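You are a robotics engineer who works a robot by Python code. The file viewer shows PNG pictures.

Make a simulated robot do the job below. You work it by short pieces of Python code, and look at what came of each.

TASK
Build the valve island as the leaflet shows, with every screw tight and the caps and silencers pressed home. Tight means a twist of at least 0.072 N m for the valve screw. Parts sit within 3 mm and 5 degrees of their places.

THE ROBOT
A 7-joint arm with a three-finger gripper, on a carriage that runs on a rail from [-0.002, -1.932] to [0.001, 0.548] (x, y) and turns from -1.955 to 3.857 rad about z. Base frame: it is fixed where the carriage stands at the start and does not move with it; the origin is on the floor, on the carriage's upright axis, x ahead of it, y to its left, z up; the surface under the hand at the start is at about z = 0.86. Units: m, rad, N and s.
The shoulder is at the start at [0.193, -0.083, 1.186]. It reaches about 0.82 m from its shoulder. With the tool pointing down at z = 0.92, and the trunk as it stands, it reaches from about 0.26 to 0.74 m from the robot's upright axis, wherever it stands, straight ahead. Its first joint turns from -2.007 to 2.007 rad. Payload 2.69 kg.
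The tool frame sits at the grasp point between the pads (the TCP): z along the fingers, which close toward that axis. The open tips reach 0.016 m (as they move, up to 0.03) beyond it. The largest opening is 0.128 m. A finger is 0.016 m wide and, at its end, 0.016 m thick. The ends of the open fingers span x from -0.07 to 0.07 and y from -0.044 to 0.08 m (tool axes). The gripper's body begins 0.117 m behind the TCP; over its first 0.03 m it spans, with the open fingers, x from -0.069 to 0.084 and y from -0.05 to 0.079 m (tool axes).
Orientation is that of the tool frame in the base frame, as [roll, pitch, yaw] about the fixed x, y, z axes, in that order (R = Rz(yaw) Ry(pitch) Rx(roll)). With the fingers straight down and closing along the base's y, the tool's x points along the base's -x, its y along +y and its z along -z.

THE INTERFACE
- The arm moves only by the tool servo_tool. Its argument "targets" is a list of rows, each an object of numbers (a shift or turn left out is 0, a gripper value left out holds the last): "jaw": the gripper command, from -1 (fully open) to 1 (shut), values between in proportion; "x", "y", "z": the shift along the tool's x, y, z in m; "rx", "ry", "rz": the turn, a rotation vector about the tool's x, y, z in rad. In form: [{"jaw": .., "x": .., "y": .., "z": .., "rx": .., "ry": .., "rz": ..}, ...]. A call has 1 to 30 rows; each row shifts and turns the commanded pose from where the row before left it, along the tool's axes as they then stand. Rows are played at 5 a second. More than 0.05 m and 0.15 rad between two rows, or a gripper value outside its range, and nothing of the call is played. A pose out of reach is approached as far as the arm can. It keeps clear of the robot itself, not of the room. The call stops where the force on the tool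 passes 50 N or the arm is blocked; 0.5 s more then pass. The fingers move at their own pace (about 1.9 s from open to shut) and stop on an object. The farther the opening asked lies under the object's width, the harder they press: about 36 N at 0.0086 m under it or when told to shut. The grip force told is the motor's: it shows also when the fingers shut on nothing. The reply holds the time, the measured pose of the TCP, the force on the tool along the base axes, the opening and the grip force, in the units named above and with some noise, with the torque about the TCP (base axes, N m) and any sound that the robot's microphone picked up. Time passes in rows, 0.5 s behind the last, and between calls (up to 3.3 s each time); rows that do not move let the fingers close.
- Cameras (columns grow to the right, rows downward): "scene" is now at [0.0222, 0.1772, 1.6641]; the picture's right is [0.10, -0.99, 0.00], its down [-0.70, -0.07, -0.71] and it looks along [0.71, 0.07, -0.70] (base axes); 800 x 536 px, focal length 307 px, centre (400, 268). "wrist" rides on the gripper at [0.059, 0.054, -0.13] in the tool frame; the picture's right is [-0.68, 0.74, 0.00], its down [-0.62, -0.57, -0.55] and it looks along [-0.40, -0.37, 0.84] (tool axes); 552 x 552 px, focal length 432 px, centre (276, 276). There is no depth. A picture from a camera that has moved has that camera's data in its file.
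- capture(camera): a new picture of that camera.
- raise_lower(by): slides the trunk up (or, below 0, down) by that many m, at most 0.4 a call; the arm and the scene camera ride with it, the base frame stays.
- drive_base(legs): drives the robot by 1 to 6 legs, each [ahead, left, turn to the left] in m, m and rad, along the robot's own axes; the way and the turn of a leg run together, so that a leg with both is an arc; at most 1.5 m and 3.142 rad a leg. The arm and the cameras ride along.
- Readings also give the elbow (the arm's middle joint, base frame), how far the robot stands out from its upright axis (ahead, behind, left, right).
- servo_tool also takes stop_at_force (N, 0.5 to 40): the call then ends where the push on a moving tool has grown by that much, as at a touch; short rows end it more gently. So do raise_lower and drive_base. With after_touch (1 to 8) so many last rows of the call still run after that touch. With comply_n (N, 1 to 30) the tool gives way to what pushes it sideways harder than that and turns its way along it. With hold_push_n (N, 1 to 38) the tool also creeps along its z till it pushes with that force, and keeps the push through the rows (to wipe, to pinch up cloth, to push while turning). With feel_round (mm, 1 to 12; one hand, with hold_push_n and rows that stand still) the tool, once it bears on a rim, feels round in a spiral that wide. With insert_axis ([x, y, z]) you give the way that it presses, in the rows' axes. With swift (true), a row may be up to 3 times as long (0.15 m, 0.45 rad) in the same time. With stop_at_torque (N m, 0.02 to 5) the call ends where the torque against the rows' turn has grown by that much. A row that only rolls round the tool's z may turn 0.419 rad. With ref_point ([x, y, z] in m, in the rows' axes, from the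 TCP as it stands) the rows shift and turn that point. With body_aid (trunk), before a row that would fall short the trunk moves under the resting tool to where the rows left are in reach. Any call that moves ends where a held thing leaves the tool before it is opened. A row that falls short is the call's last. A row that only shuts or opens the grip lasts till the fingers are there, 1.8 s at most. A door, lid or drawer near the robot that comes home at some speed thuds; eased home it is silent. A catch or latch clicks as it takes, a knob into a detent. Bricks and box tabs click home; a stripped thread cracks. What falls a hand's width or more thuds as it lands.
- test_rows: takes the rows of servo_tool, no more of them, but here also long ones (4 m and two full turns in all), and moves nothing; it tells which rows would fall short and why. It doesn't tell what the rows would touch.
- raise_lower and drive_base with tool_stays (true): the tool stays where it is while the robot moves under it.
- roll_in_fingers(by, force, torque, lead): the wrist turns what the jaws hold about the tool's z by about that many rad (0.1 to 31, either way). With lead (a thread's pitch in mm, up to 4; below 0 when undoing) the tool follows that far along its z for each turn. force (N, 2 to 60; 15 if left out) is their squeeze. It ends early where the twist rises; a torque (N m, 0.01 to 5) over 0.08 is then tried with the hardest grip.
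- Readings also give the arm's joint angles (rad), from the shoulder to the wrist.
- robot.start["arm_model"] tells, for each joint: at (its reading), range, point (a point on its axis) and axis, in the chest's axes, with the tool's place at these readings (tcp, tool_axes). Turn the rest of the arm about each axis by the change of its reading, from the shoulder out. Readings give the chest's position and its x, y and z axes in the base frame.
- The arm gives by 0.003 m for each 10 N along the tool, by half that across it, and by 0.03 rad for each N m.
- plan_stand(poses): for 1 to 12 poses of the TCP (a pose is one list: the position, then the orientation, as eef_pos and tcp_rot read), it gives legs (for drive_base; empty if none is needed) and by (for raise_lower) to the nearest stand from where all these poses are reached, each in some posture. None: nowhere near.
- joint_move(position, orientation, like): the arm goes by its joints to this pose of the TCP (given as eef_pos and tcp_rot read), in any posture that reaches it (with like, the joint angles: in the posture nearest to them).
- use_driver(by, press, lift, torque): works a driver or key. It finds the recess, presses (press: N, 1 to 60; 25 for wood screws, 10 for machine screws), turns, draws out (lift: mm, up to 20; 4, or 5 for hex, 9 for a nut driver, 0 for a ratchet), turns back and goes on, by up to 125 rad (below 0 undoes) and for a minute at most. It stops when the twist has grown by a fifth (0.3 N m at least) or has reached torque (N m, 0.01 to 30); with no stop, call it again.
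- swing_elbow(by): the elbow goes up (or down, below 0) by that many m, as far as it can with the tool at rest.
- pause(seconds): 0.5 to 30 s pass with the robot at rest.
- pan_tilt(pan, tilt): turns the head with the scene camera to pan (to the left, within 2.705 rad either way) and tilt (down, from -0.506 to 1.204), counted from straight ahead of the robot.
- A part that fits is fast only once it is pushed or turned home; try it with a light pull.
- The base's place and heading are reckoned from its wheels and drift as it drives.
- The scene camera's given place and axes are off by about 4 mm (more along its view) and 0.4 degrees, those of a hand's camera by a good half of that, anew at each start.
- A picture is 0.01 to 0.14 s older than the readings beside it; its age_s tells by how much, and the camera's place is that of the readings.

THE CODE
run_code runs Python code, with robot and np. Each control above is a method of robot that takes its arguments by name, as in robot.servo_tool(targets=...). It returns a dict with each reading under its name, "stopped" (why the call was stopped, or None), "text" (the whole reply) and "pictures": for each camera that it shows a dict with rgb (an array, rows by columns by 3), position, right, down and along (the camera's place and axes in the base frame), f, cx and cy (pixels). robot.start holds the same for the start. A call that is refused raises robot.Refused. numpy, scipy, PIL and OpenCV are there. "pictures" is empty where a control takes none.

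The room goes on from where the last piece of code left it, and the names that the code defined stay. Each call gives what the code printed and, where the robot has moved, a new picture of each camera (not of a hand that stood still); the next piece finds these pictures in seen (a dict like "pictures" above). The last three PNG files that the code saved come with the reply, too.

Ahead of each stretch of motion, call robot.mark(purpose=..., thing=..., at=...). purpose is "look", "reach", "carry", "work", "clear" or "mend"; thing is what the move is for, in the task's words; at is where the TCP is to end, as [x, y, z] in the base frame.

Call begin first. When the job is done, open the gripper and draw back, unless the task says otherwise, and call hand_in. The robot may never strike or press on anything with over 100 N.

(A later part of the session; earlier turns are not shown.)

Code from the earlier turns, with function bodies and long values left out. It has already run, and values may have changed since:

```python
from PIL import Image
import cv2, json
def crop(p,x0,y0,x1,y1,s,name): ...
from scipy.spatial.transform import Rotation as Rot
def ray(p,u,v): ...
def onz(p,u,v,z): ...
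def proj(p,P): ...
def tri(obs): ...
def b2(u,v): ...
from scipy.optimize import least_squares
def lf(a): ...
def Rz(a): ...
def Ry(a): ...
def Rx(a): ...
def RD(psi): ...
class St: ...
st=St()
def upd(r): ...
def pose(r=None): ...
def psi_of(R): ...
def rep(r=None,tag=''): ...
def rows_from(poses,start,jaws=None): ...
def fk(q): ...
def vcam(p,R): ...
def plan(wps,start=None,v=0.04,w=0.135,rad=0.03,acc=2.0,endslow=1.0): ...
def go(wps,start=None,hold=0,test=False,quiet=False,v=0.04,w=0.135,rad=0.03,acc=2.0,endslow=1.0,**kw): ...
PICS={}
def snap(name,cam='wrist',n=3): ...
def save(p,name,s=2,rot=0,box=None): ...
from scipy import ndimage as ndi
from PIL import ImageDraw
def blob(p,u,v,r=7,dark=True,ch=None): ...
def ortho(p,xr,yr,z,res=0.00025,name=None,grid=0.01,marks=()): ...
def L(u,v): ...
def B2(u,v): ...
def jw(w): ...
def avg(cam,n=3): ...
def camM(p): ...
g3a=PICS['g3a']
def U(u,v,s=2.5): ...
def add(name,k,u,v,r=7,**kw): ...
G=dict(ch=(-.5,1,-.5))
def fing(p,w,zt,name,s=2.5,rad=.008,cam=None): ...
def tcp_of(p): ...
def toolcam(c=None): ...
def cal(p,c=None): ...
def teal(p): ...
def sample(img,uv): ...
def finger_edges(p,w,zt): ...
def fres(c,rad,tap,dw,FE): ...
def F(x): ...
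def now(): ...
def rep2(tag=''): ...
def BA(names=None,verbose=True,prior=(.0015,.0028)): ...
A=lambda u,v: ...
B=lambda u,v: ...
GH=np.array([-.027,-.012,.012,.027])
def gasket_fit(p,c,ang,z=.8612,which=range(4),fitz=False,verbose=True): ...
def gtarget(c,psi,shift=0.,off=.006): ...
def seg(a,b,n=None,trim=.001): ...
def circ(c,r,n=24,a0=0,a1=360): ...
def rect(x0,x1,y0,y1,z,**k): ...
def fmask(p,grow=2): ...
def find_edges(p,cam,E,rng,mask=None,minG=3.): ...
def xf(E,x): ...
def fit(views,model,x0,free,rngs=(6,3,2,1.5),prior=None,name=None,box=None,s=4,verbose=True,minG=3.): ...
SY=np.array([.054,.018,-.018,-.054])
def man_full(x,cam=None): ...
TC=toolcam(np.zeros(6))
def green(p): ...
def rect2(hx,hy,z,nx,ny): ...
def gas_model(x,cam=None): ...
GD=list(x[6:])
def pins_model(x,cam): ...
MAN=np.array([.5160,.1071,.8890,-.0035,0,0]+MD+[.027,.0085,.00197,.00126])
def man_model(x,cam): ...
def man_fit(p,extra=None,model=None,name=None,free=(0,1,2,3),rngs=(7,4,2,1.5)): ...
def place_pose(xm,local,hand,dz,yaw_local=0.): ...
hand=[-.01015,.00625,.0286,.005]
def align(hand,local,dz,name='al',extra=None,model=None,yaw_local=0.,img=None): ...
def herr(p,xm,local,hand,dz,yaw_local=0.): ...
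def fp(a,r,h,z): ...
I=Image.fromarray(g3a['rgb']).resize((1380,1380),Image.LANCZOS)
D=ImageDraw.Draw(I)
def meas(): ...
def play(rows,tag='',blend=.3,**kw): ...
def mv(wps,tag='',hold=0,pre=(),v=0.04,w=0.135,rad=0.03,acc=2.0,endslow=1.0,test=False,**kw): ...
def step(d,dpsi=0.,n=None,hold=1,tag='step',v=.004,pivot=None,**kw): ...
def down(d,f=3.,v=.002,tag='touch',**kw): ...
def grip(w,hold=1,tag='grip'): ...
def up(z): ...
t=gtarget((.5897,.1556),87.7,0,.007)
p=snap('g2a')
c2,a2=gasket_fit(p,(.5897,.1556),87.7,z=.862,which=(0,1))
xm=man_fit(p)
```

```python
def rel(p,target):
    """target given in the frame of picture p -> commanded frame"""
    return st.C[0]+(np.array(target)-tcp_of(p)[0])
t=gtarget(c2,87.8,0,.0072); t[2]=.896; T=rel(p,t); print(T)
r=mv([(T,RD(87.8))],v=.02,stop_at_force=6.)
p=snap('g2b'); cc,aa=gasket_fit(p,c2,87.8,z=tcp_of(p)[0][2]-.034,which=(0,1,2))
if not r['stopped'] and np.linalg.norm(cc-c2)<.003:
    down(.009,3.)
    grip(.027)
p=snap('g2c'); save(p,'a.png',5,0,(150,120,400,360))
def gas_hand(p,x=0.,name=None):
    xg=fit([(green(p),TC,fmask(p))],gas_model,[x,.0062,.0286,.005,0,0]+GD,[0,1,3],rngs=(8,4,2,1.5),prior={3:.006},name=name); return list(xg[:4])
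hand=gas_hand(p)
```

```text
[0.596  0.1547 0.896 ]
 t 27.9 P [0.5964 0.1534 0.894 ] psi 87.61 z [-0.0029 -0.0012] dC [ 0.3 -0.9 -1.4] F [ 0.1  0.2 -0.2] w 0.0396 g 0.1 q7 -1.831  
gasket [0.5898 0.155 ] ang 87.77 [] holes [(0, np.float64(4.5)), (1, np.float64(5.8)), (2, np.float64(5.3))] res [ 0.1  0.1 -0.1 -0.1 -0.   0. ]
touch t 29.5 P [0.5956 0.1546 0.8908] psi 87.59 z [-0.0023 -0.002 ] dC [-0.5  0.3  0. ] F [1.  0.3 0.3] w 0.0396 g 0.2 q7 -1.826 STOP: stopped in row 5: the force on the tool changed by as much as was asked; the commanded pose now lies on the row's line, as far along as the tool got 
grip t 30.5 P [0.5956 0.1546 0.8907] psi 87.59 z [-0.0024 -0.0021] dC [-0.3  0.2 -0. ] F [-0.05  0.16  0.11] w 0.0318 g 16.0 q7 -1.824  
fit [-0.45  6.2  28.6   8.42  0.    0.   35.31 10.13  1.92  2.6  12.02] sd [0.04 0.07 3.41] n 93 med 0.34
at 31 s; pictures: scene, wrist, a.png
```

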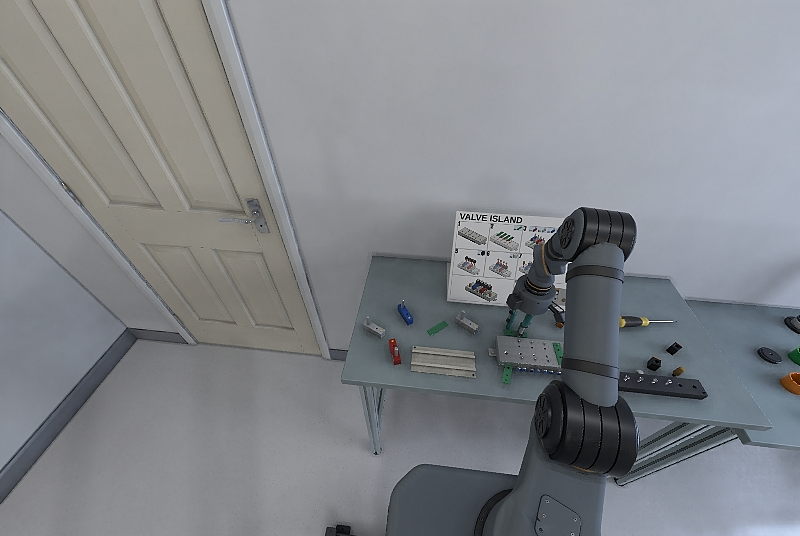

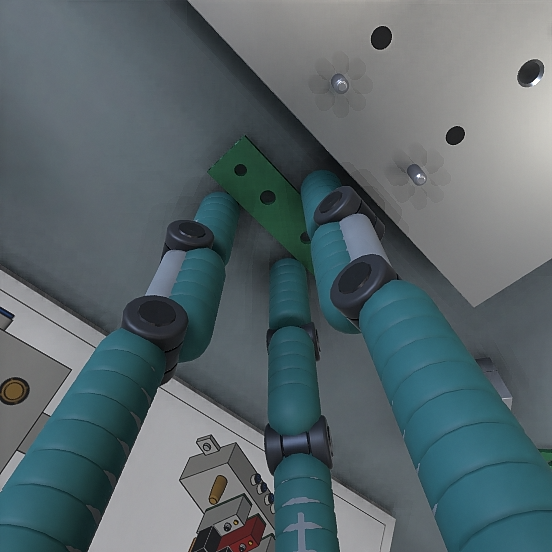

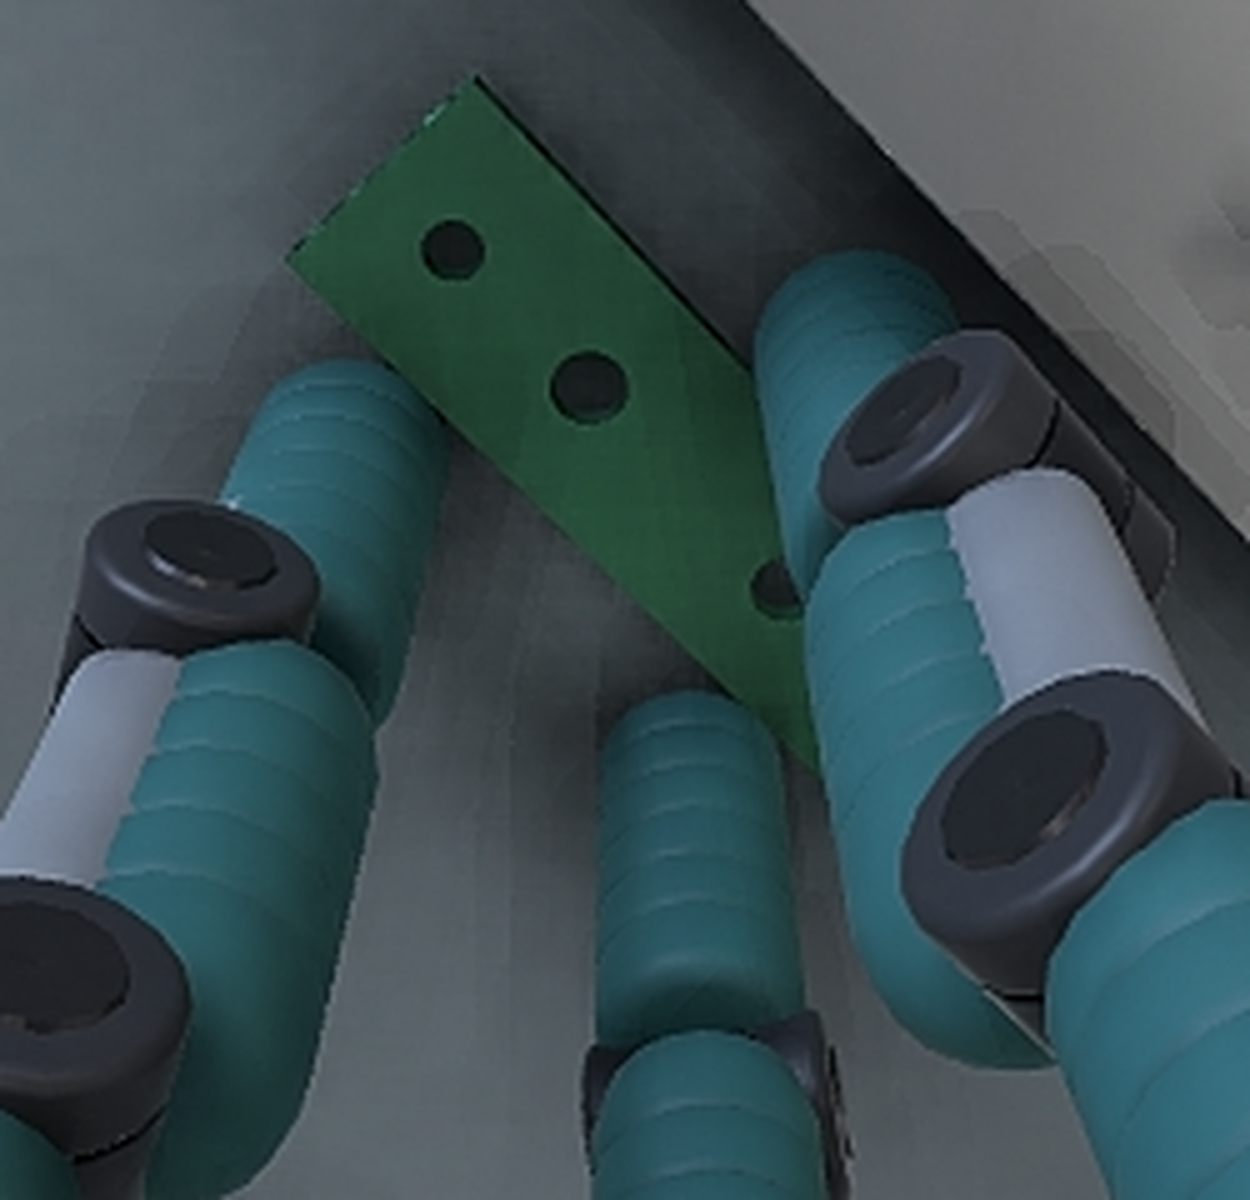

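```python
MAN[:4]=[.5155,.1070,.8896,-.003]
hand[3]=.006
def carry_gasket(i,hand,zl=.945):
    P,R=place_pose(MAN,(0,SY[i]),hand,.0085+.002+.003)
    robot.mark(purpose='carry',thing='gasket',at=[P[0],P[1],.923])
    mv([(up(zl),st.C[1]),([P[0],P[1],zl+.003],R),(P,R)],rad=.02,hold=2,endslow=1.5)
    p=snap('hg%d'%i); xm=man_fit(p); return p,xm,herr(p,xm,(0,SY[i]),hand,.0085+.002+.001)
p,xm,(e,dp)=carry_gasket(2,hand); gas_hand(p,hand[0]); save(p,'b.png',8,0,(180,120,340,280))
```

```text
t 34.2 P [0.5151 0.0835 0.9316] psi 0.26 z [ 0.0005 -0.0009] dC [ 0.1  0.5 -0.1] F [ 0.01 -0.07 -0.26] w 0.0318 g 15.5 q7 -0.527  
fit [515.52 107.72 890.85  -2.89   0.     0.    42.   115.     2.63  12.    36.   -15.2   94.     4.5   27.     8.5    1.97   1.26] sd [0.03 0.02 0.07 0.4 ] n 231 med 0.16
err mm [-0.5874  0.0406 -0.9996] dpsi -0.08 tilt [-0.0001 -0.0012]
fit [-0.39  6.4  28.6   5.81  0.    0.   35.31 10.13  1.92  2.6  12.02] sd [0.04 0.05 2.36] n 94 med 0.24
at 34 s; pictures: scene, wrist, b.png
```

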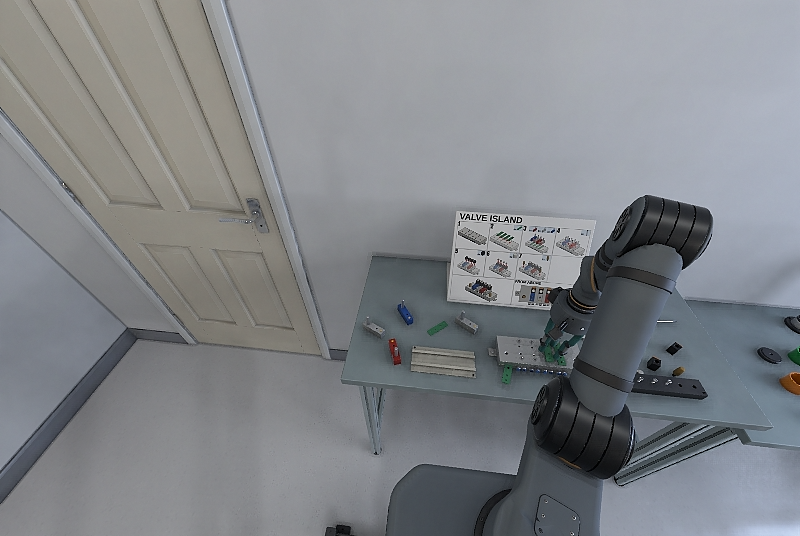

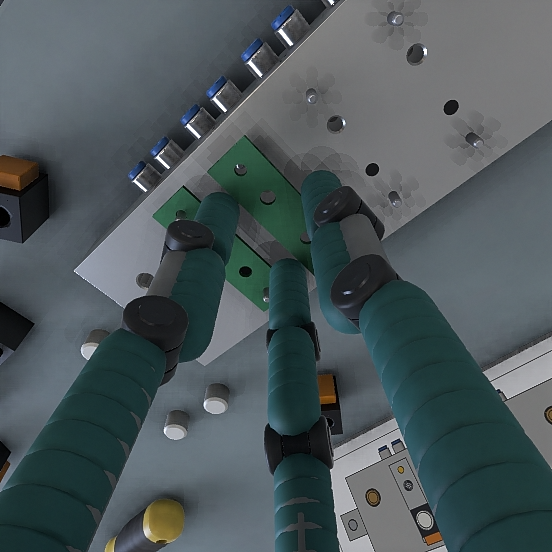

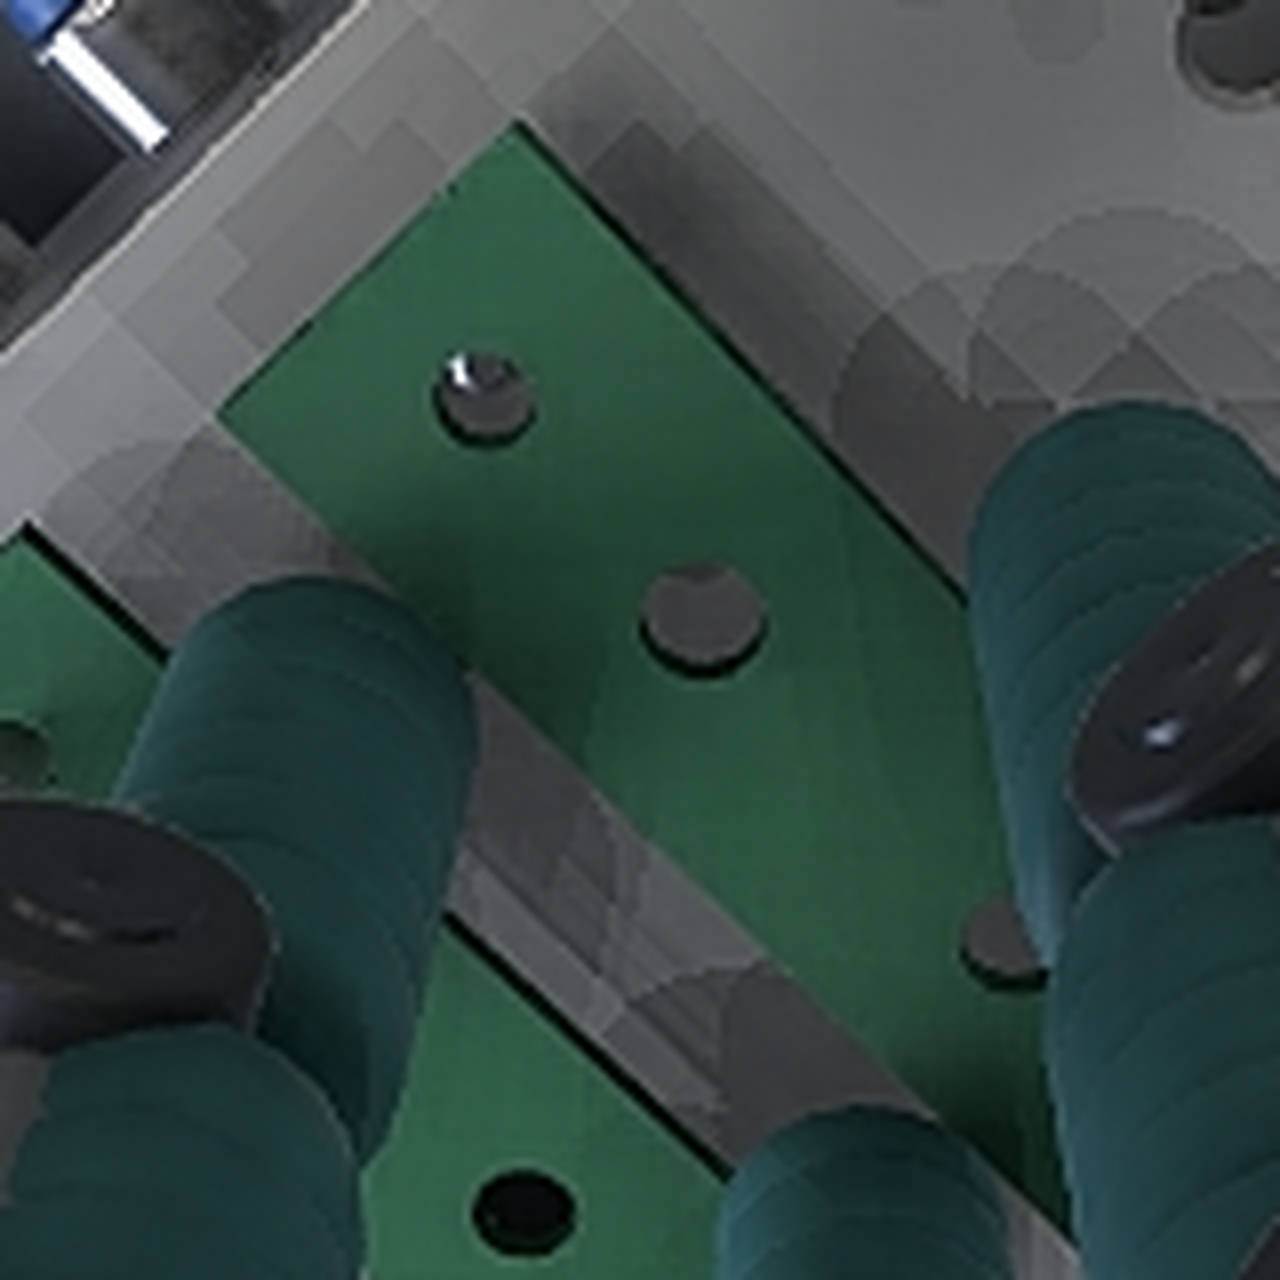

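```python
def insert(e,dp,depth,hand,f=6.,lat=None,tag='insert'):
    R=st.C[1]; p=st.C[0]; h=R@np.array(hand[:3]); d=np.array(e)+h-Rz(dp)@h; R2=Rz(dp)@R
    n=max(int(np.ceil(depth/.003)),1)
    poses=[(p+d,R2)]+[(p+d-[0,0,depth*(i+1)/n],R2) for i in range(n)]
    return play(rows_from(poses,st.C),tag,stop_at_force=f)
r=insert(e,0,.007,hand)
p=snap('hg2b'); xm=man_fit(p); herr(p,xm,(0,SY[2]),hand,.002); save(p,'b.png',6,0,(140,120,340,320))
s3=snap('s3','scene')
ims=[]
for k in['s0','s2','s3']:
    q=PICS[k]; u=proj(q,[.455,.2,.87]).round().astype(int); print(k,u-[25,25])
    ims.append(Image.fromarray(q['rgb'][u[1]-25:u[1]+25,u[0]-25:u[0]+25]).resize((500,500),Image.BICUBIC))
W=Image.new('RGB',(1500,500)); [W.paste(i,(500*j,0)) for j,i in enumerate(ims)]; W.save('a.png')
```

```text
insert t 35.3 P [0.5147 0.0832 0.9229] psi 0.29 z [ 0.0008 -0.0012] dC [ 0.2  0.1 -0.5] F [ 0.  -0.7 -0.9] w 0.0318 g 15.3 q7 -0.522  
fit [514.31 107.37 888.94  -3.55   0.     0.    42.   115.     2.63  12.    36.   -15.2   94.     4.5   27.     8.5    1.97   1.26] sd [0.03 0.02 0.07 0.37] n 226 med 0.17
err mm [-0.1983  0.3795 -3.0755] dpsi -0.11 tilt [ 0.0006 -0.0018]
s0 [383 336]
s2 [484 346]
s3 [484 346]
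at 35 s; pictures: scene, wrist, b.png, a.png
```

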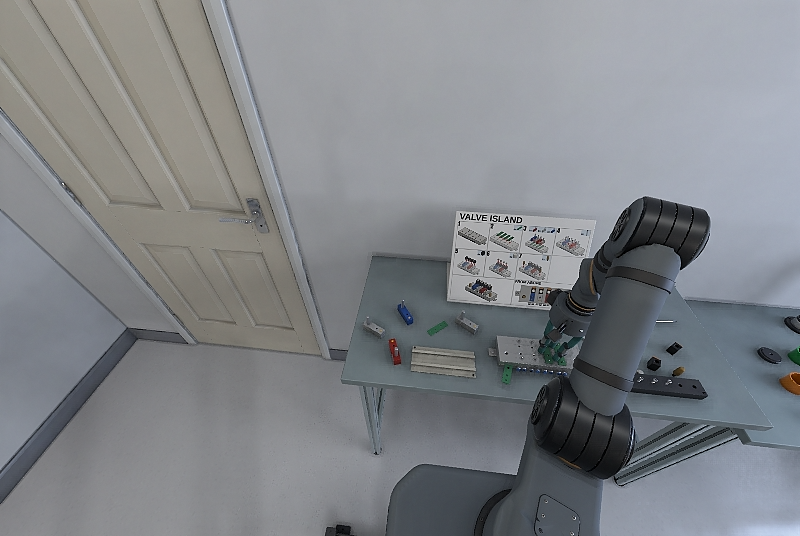

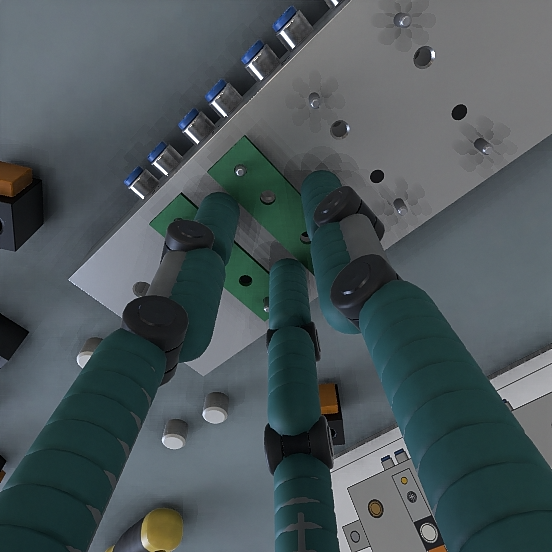

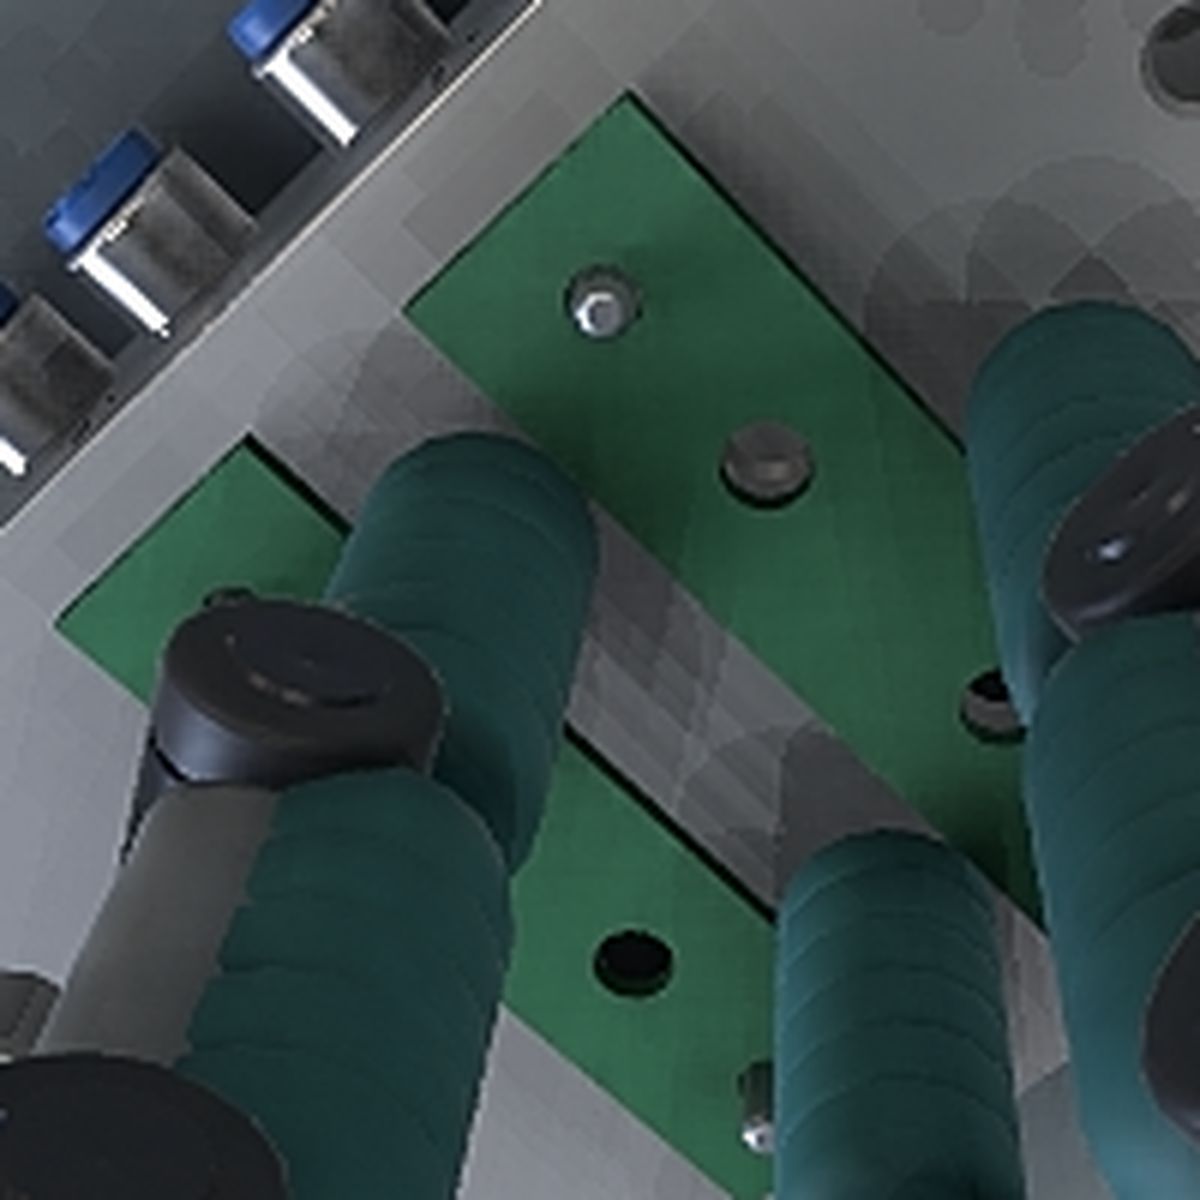

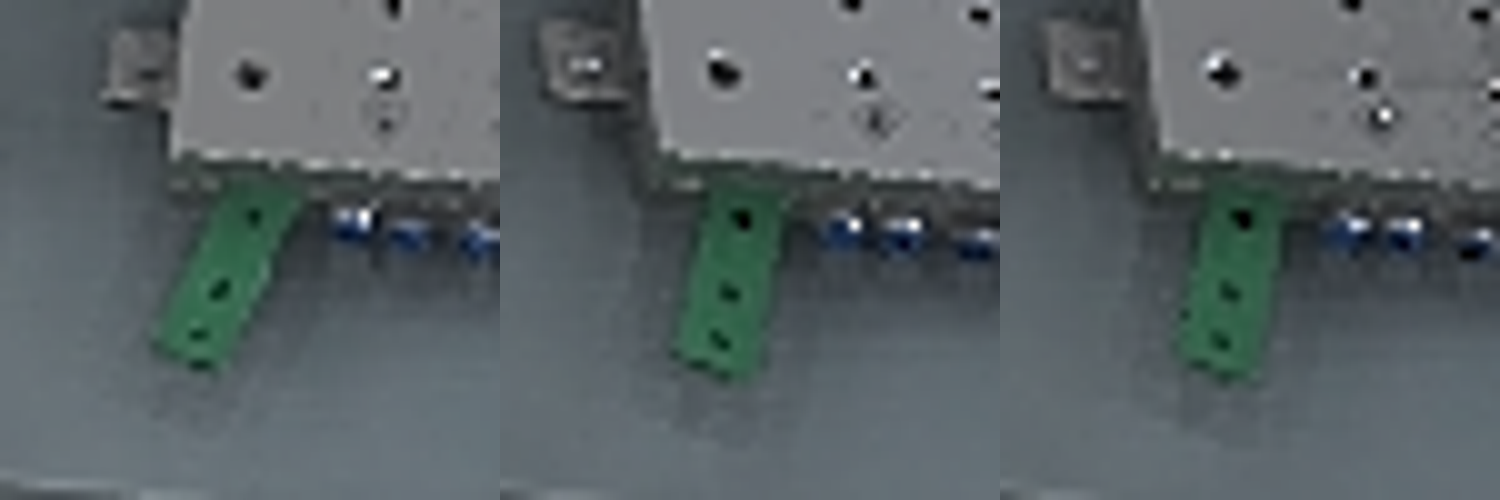

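```python
def release(w,z,thing):
    robot.mark(purpose='clear',thing=thing,at=list(up(z)))
    return mv([(up(z),st.C[1])],pre=[dict(jaw=jw(w))],acc=1.5,endslow=.3,tag='release')
release(.040,.945,'gasket')
robot.mark(purpose='reach',thing='gasket',at=[.445,.2,.90])
mv([([.445,.2,.97],RD(-17),jw(.046)),([.445,.2,.955],RD(-17))],acc=1.5,hold=1)
p=snap('g4a'); xm=man_fit(p); save(p,'a.png',2.5); save(p,'b.png',6,0,(180,80,400,300))
```

```text
release t 36.6 P [0.5152 0.0829 0.9436] psi 0.30 z [ 0.0002 -0.0012] dC [ 0.5 -0.1 -1. ] F [ 0.4 -0.3  0.1] w 0.04 g 0.1 q7 -0.543  
 t 38.6 P [0.4455 0.1994 0.9565] psi -17.08 z [-0.0037  0.0011] dC [ 0.3 -0.4  1.1] F [ 0.3 -0.6 -0.9] w 0.0457 g 0.4 q7 0.014  
fit [515.26 106.46 889.34  -4.98   0.     0.    42.   115.     2.63  12.    36.   -15.2   94.     4.5   27.     8.5    1.97   1.26] sd [0.05 0.06 0.08 0.7 ] n 161 med 0.11
at 39 s; pictures: scene, wrist, a.png, b.png
```

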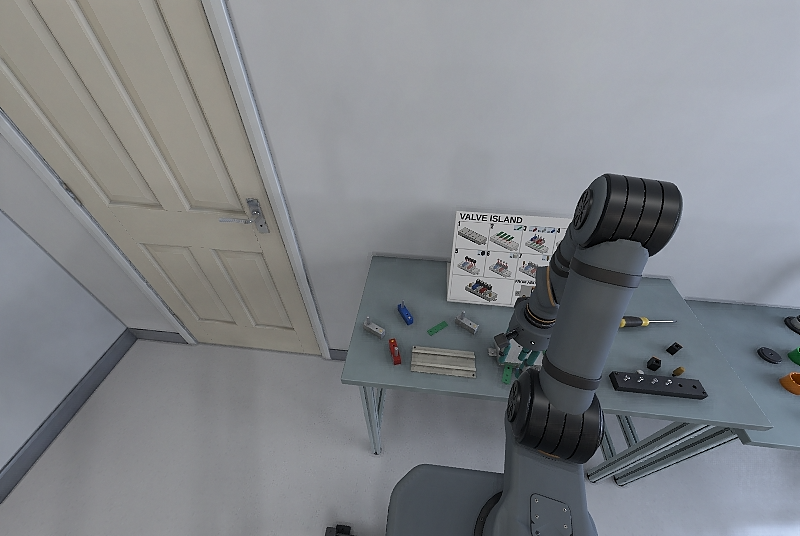

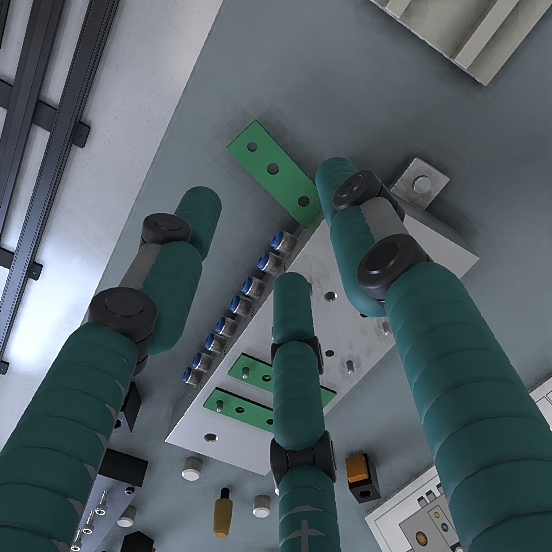

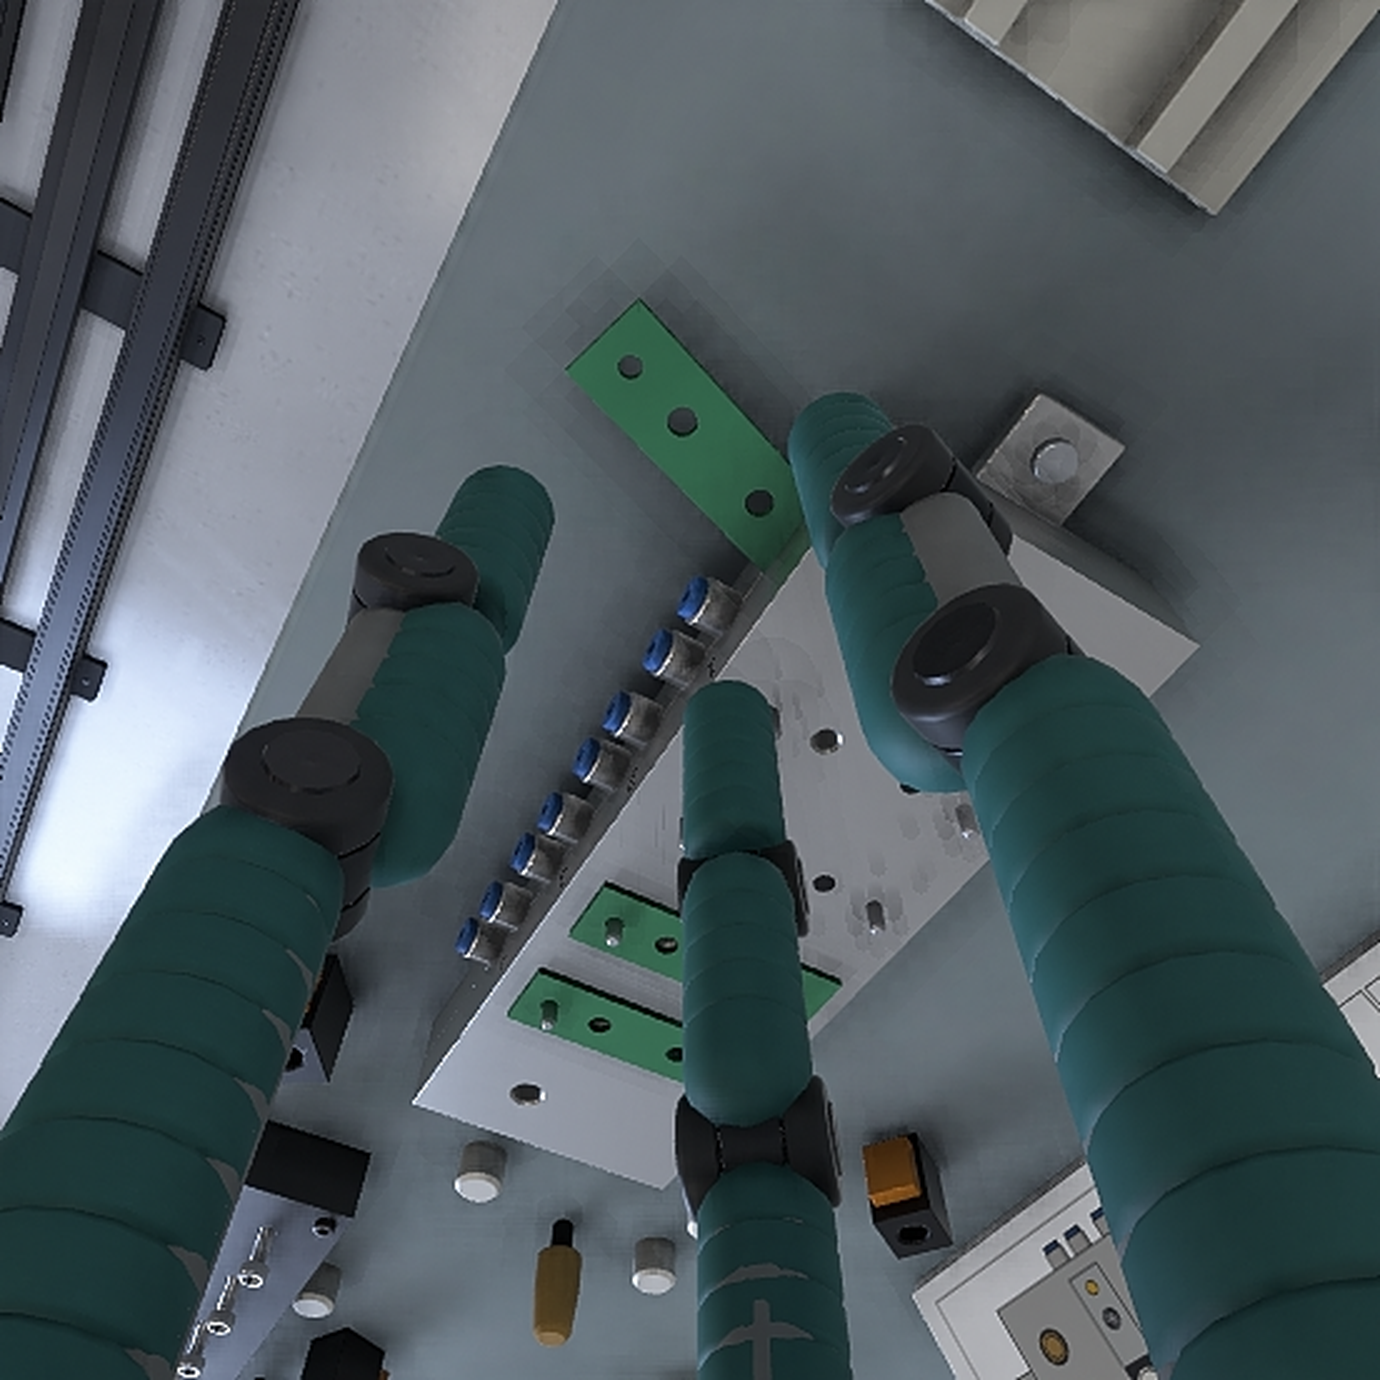

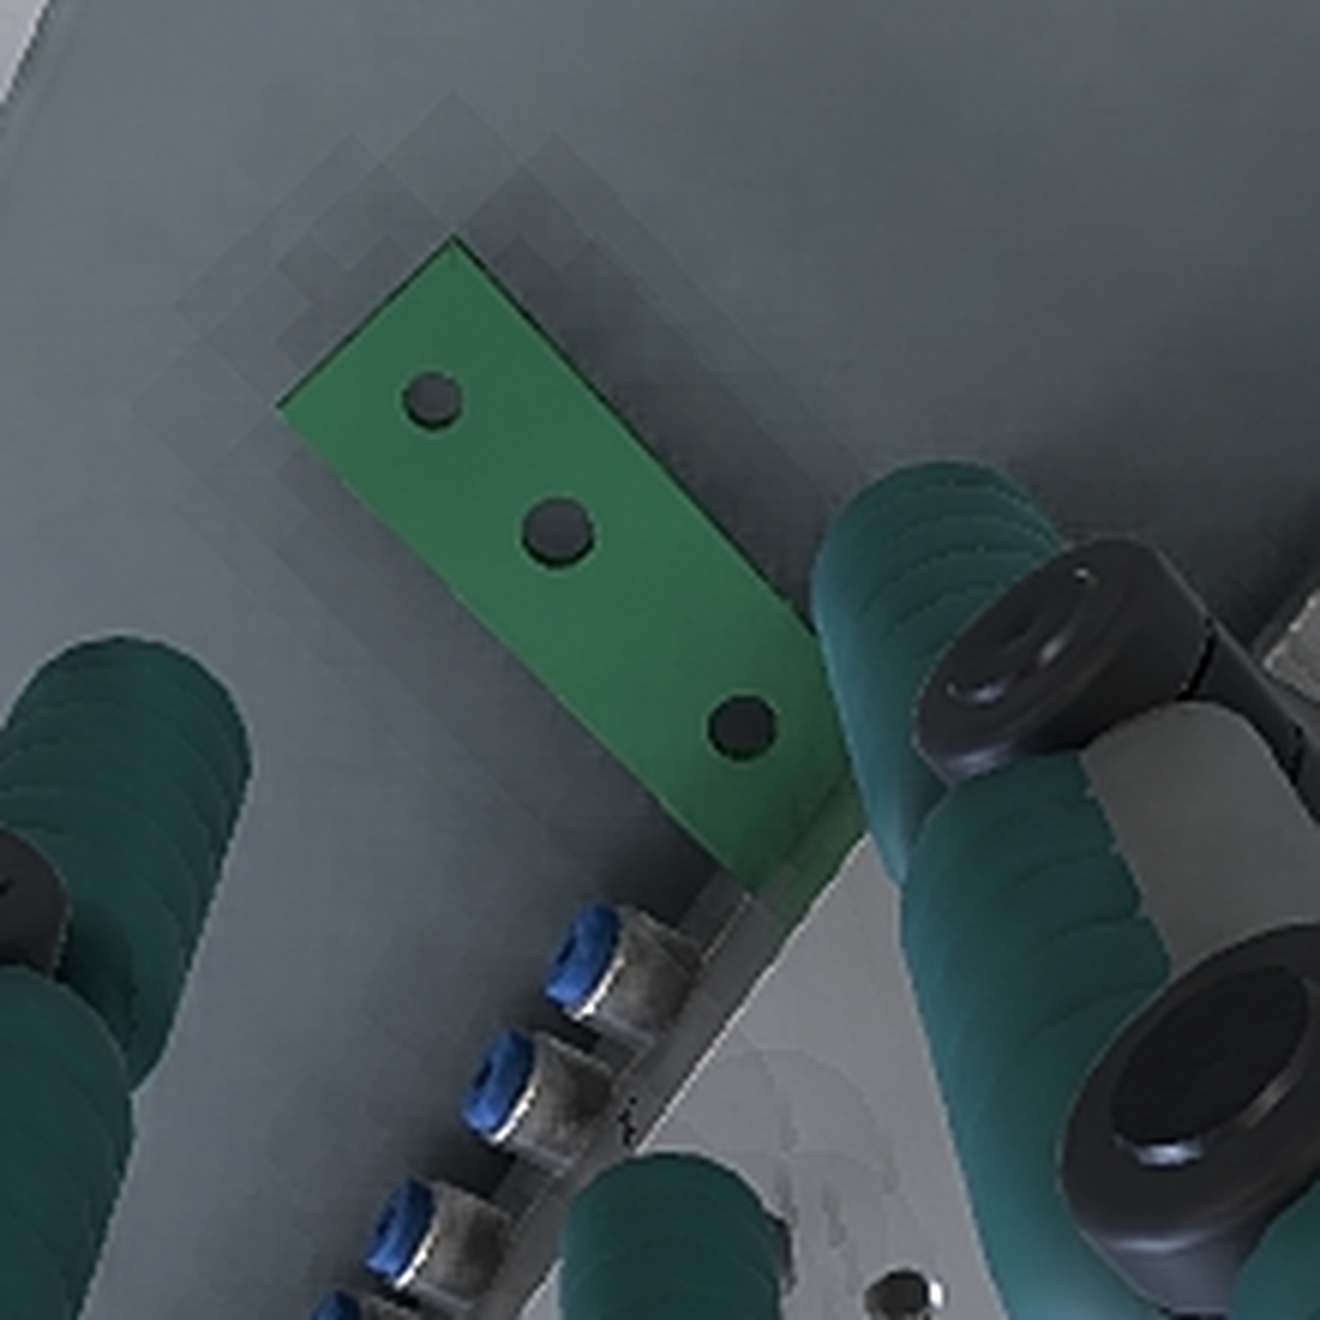

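```python
p=PICS['g4a']
def polymask(p,P,grow=1):
    m=np.zeros((552,552),np.uint8); cv2.fillConvexPoly(m,cv2.convexHull(proj(p,np.array(P)).astype(np.int32)),1); return ndi.binary_dilation(m>0,iterations=grow) if grow else m>0
def box_pts(x0,x1,y0,y1,z0,z1): return np.array([[x,y,z] for x in(x0,x1) for y in(y0,y1) for z in(z0,z1)])
mm=polymask(p,box_pts(.472,.557,-.008,.222,.872,.89),2)
hs=[blob(p,180+u/6-.5,80+v/6-.5,9,**G) for u,v in[(432,400),(558,532),(742,727)]]
s=least_squares(lambda x:np.concatenate([proj(p,np.array([x[0],x[1],x[2]])+GH[i]*np.array([np.cos(x[3]),np.sin(x[3]),0]))-hs[i][:2] for i in range(3)]),[.45,.2,.87,-.3],x_scale=.001); print(s.x,s.fun)
x=fit([(green(p),p,fmask(p)|mm)],gas_model,list(s.x)+[0,0]+GD,[0,1,2,3],name='a.png',s=8)
x=fit([(green(p),p,fmask(p)|mm)],gas_model,x,[0,1,2,3,4,5])
print(tcp_of(p)[0])
for u,v in[(548,950),(590,903),(575,1012),(620,905),(700,960),(752,893),(838,785)]: print(onz(p,180+u/6,80+v/6,.875))
```

```text
[ 0.4526  0.1998  0.8738 -0.2978] [ 0.0204  0.0056 -0.034  -0.0105  0.0137  0.005 ]
fit [ 452.36  200.5   875.62 -297.08    0.      0.     35.31   10.13    1.92    2.6    12.02] sd [0.09 0.22 0.69 3.37] n 129 med 0.28
fit [ 452.05  200.71  875.76 -309.45    3.22   65.68   35.31   10.13    1.92    2.6    12.02] sd [ 0.2   0.32  1.04  4.97 30.52 12.52] n 130 med 0.15
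[0.4455 0.1993 0.9564]
[0.46   0.1689 0.875 ]
[0.4609 0.175  0.875 ]
[0.4655 0.1645 0.875 ]
[0.4634 0.1762 0.875 ]
[0.4727 0.1751 0.875 ]
[0.4731 0.1834 0.875 ]
[0.4739 0.1962 0.875 ]
at 39 s; pictures: a.png
```

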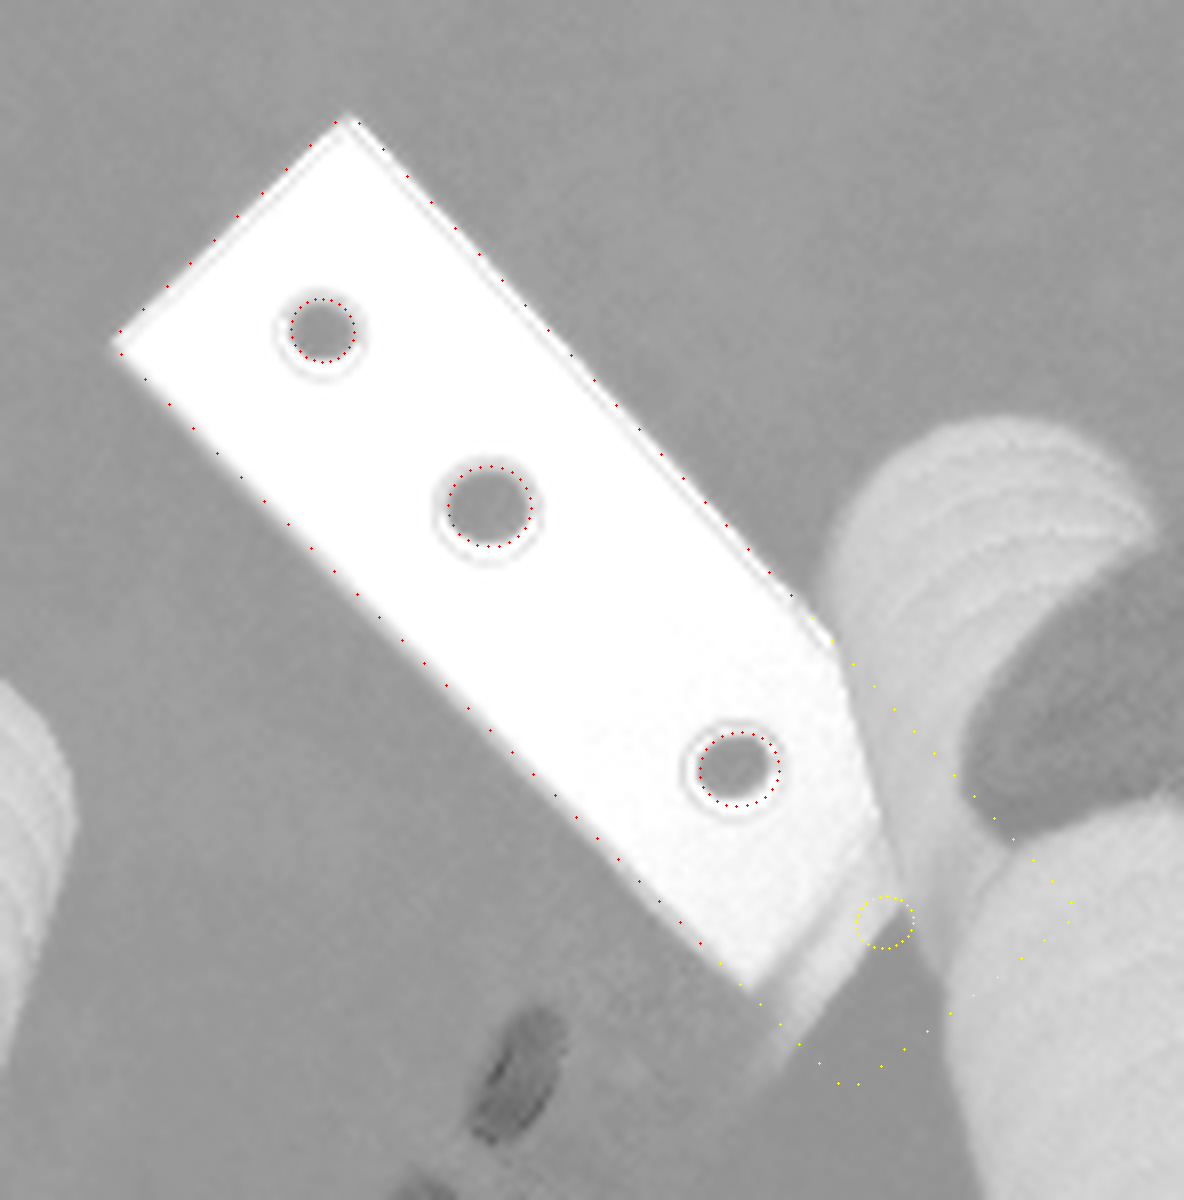

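```python
robot.mark(purpose='reach',thing='gasket',at=[.428,.208,.9])
mv([([.428,.2078,.93],RD(73),jw(.036))],hold=1,endslow=1.3)
p=snap('g4b'); xm=man_fit(p); save(p,'b.png',2.5)
mm2=polymask(p,box_pts(.472,.557,-.008,.222,.872,.89),2)
x=fit([(green(p),p,fmask(p)|mm2)],gas_model,[.4524,.2003,.875,-.297,0,0]+GD,[0,1,2,3],name='a.png',s=8,rngs=(8,4,2,1.5))
```

```text
t 41.8 P [0.4273 0.2088 0.9298] psi 72.91 z [-0.0004 -0.0046] dC [-0.5  0.7 -0.2] F [-0.3  0.4 -0.5] w 0.0372 g 0.1 q7 -1.229  
fit [514.6  106.93 889.47  -3.55   0.     0.    42.   115.     2.63  12.    36.   -15.2   94.     4.5   27.     8.5    1.97   1.26] sd [0.09 0.03 0.09 0.86] n 159 med 0.13
fit [ 450.82  200.14  877.65 -301.9     0.      0.     35.31   10.13    1.92    2.6    12.02] sd [0.33 0.25 0.88 3.88] n 92 med 0.22
at 42 s; pictures: scene, wrist, b.png, a.png
```

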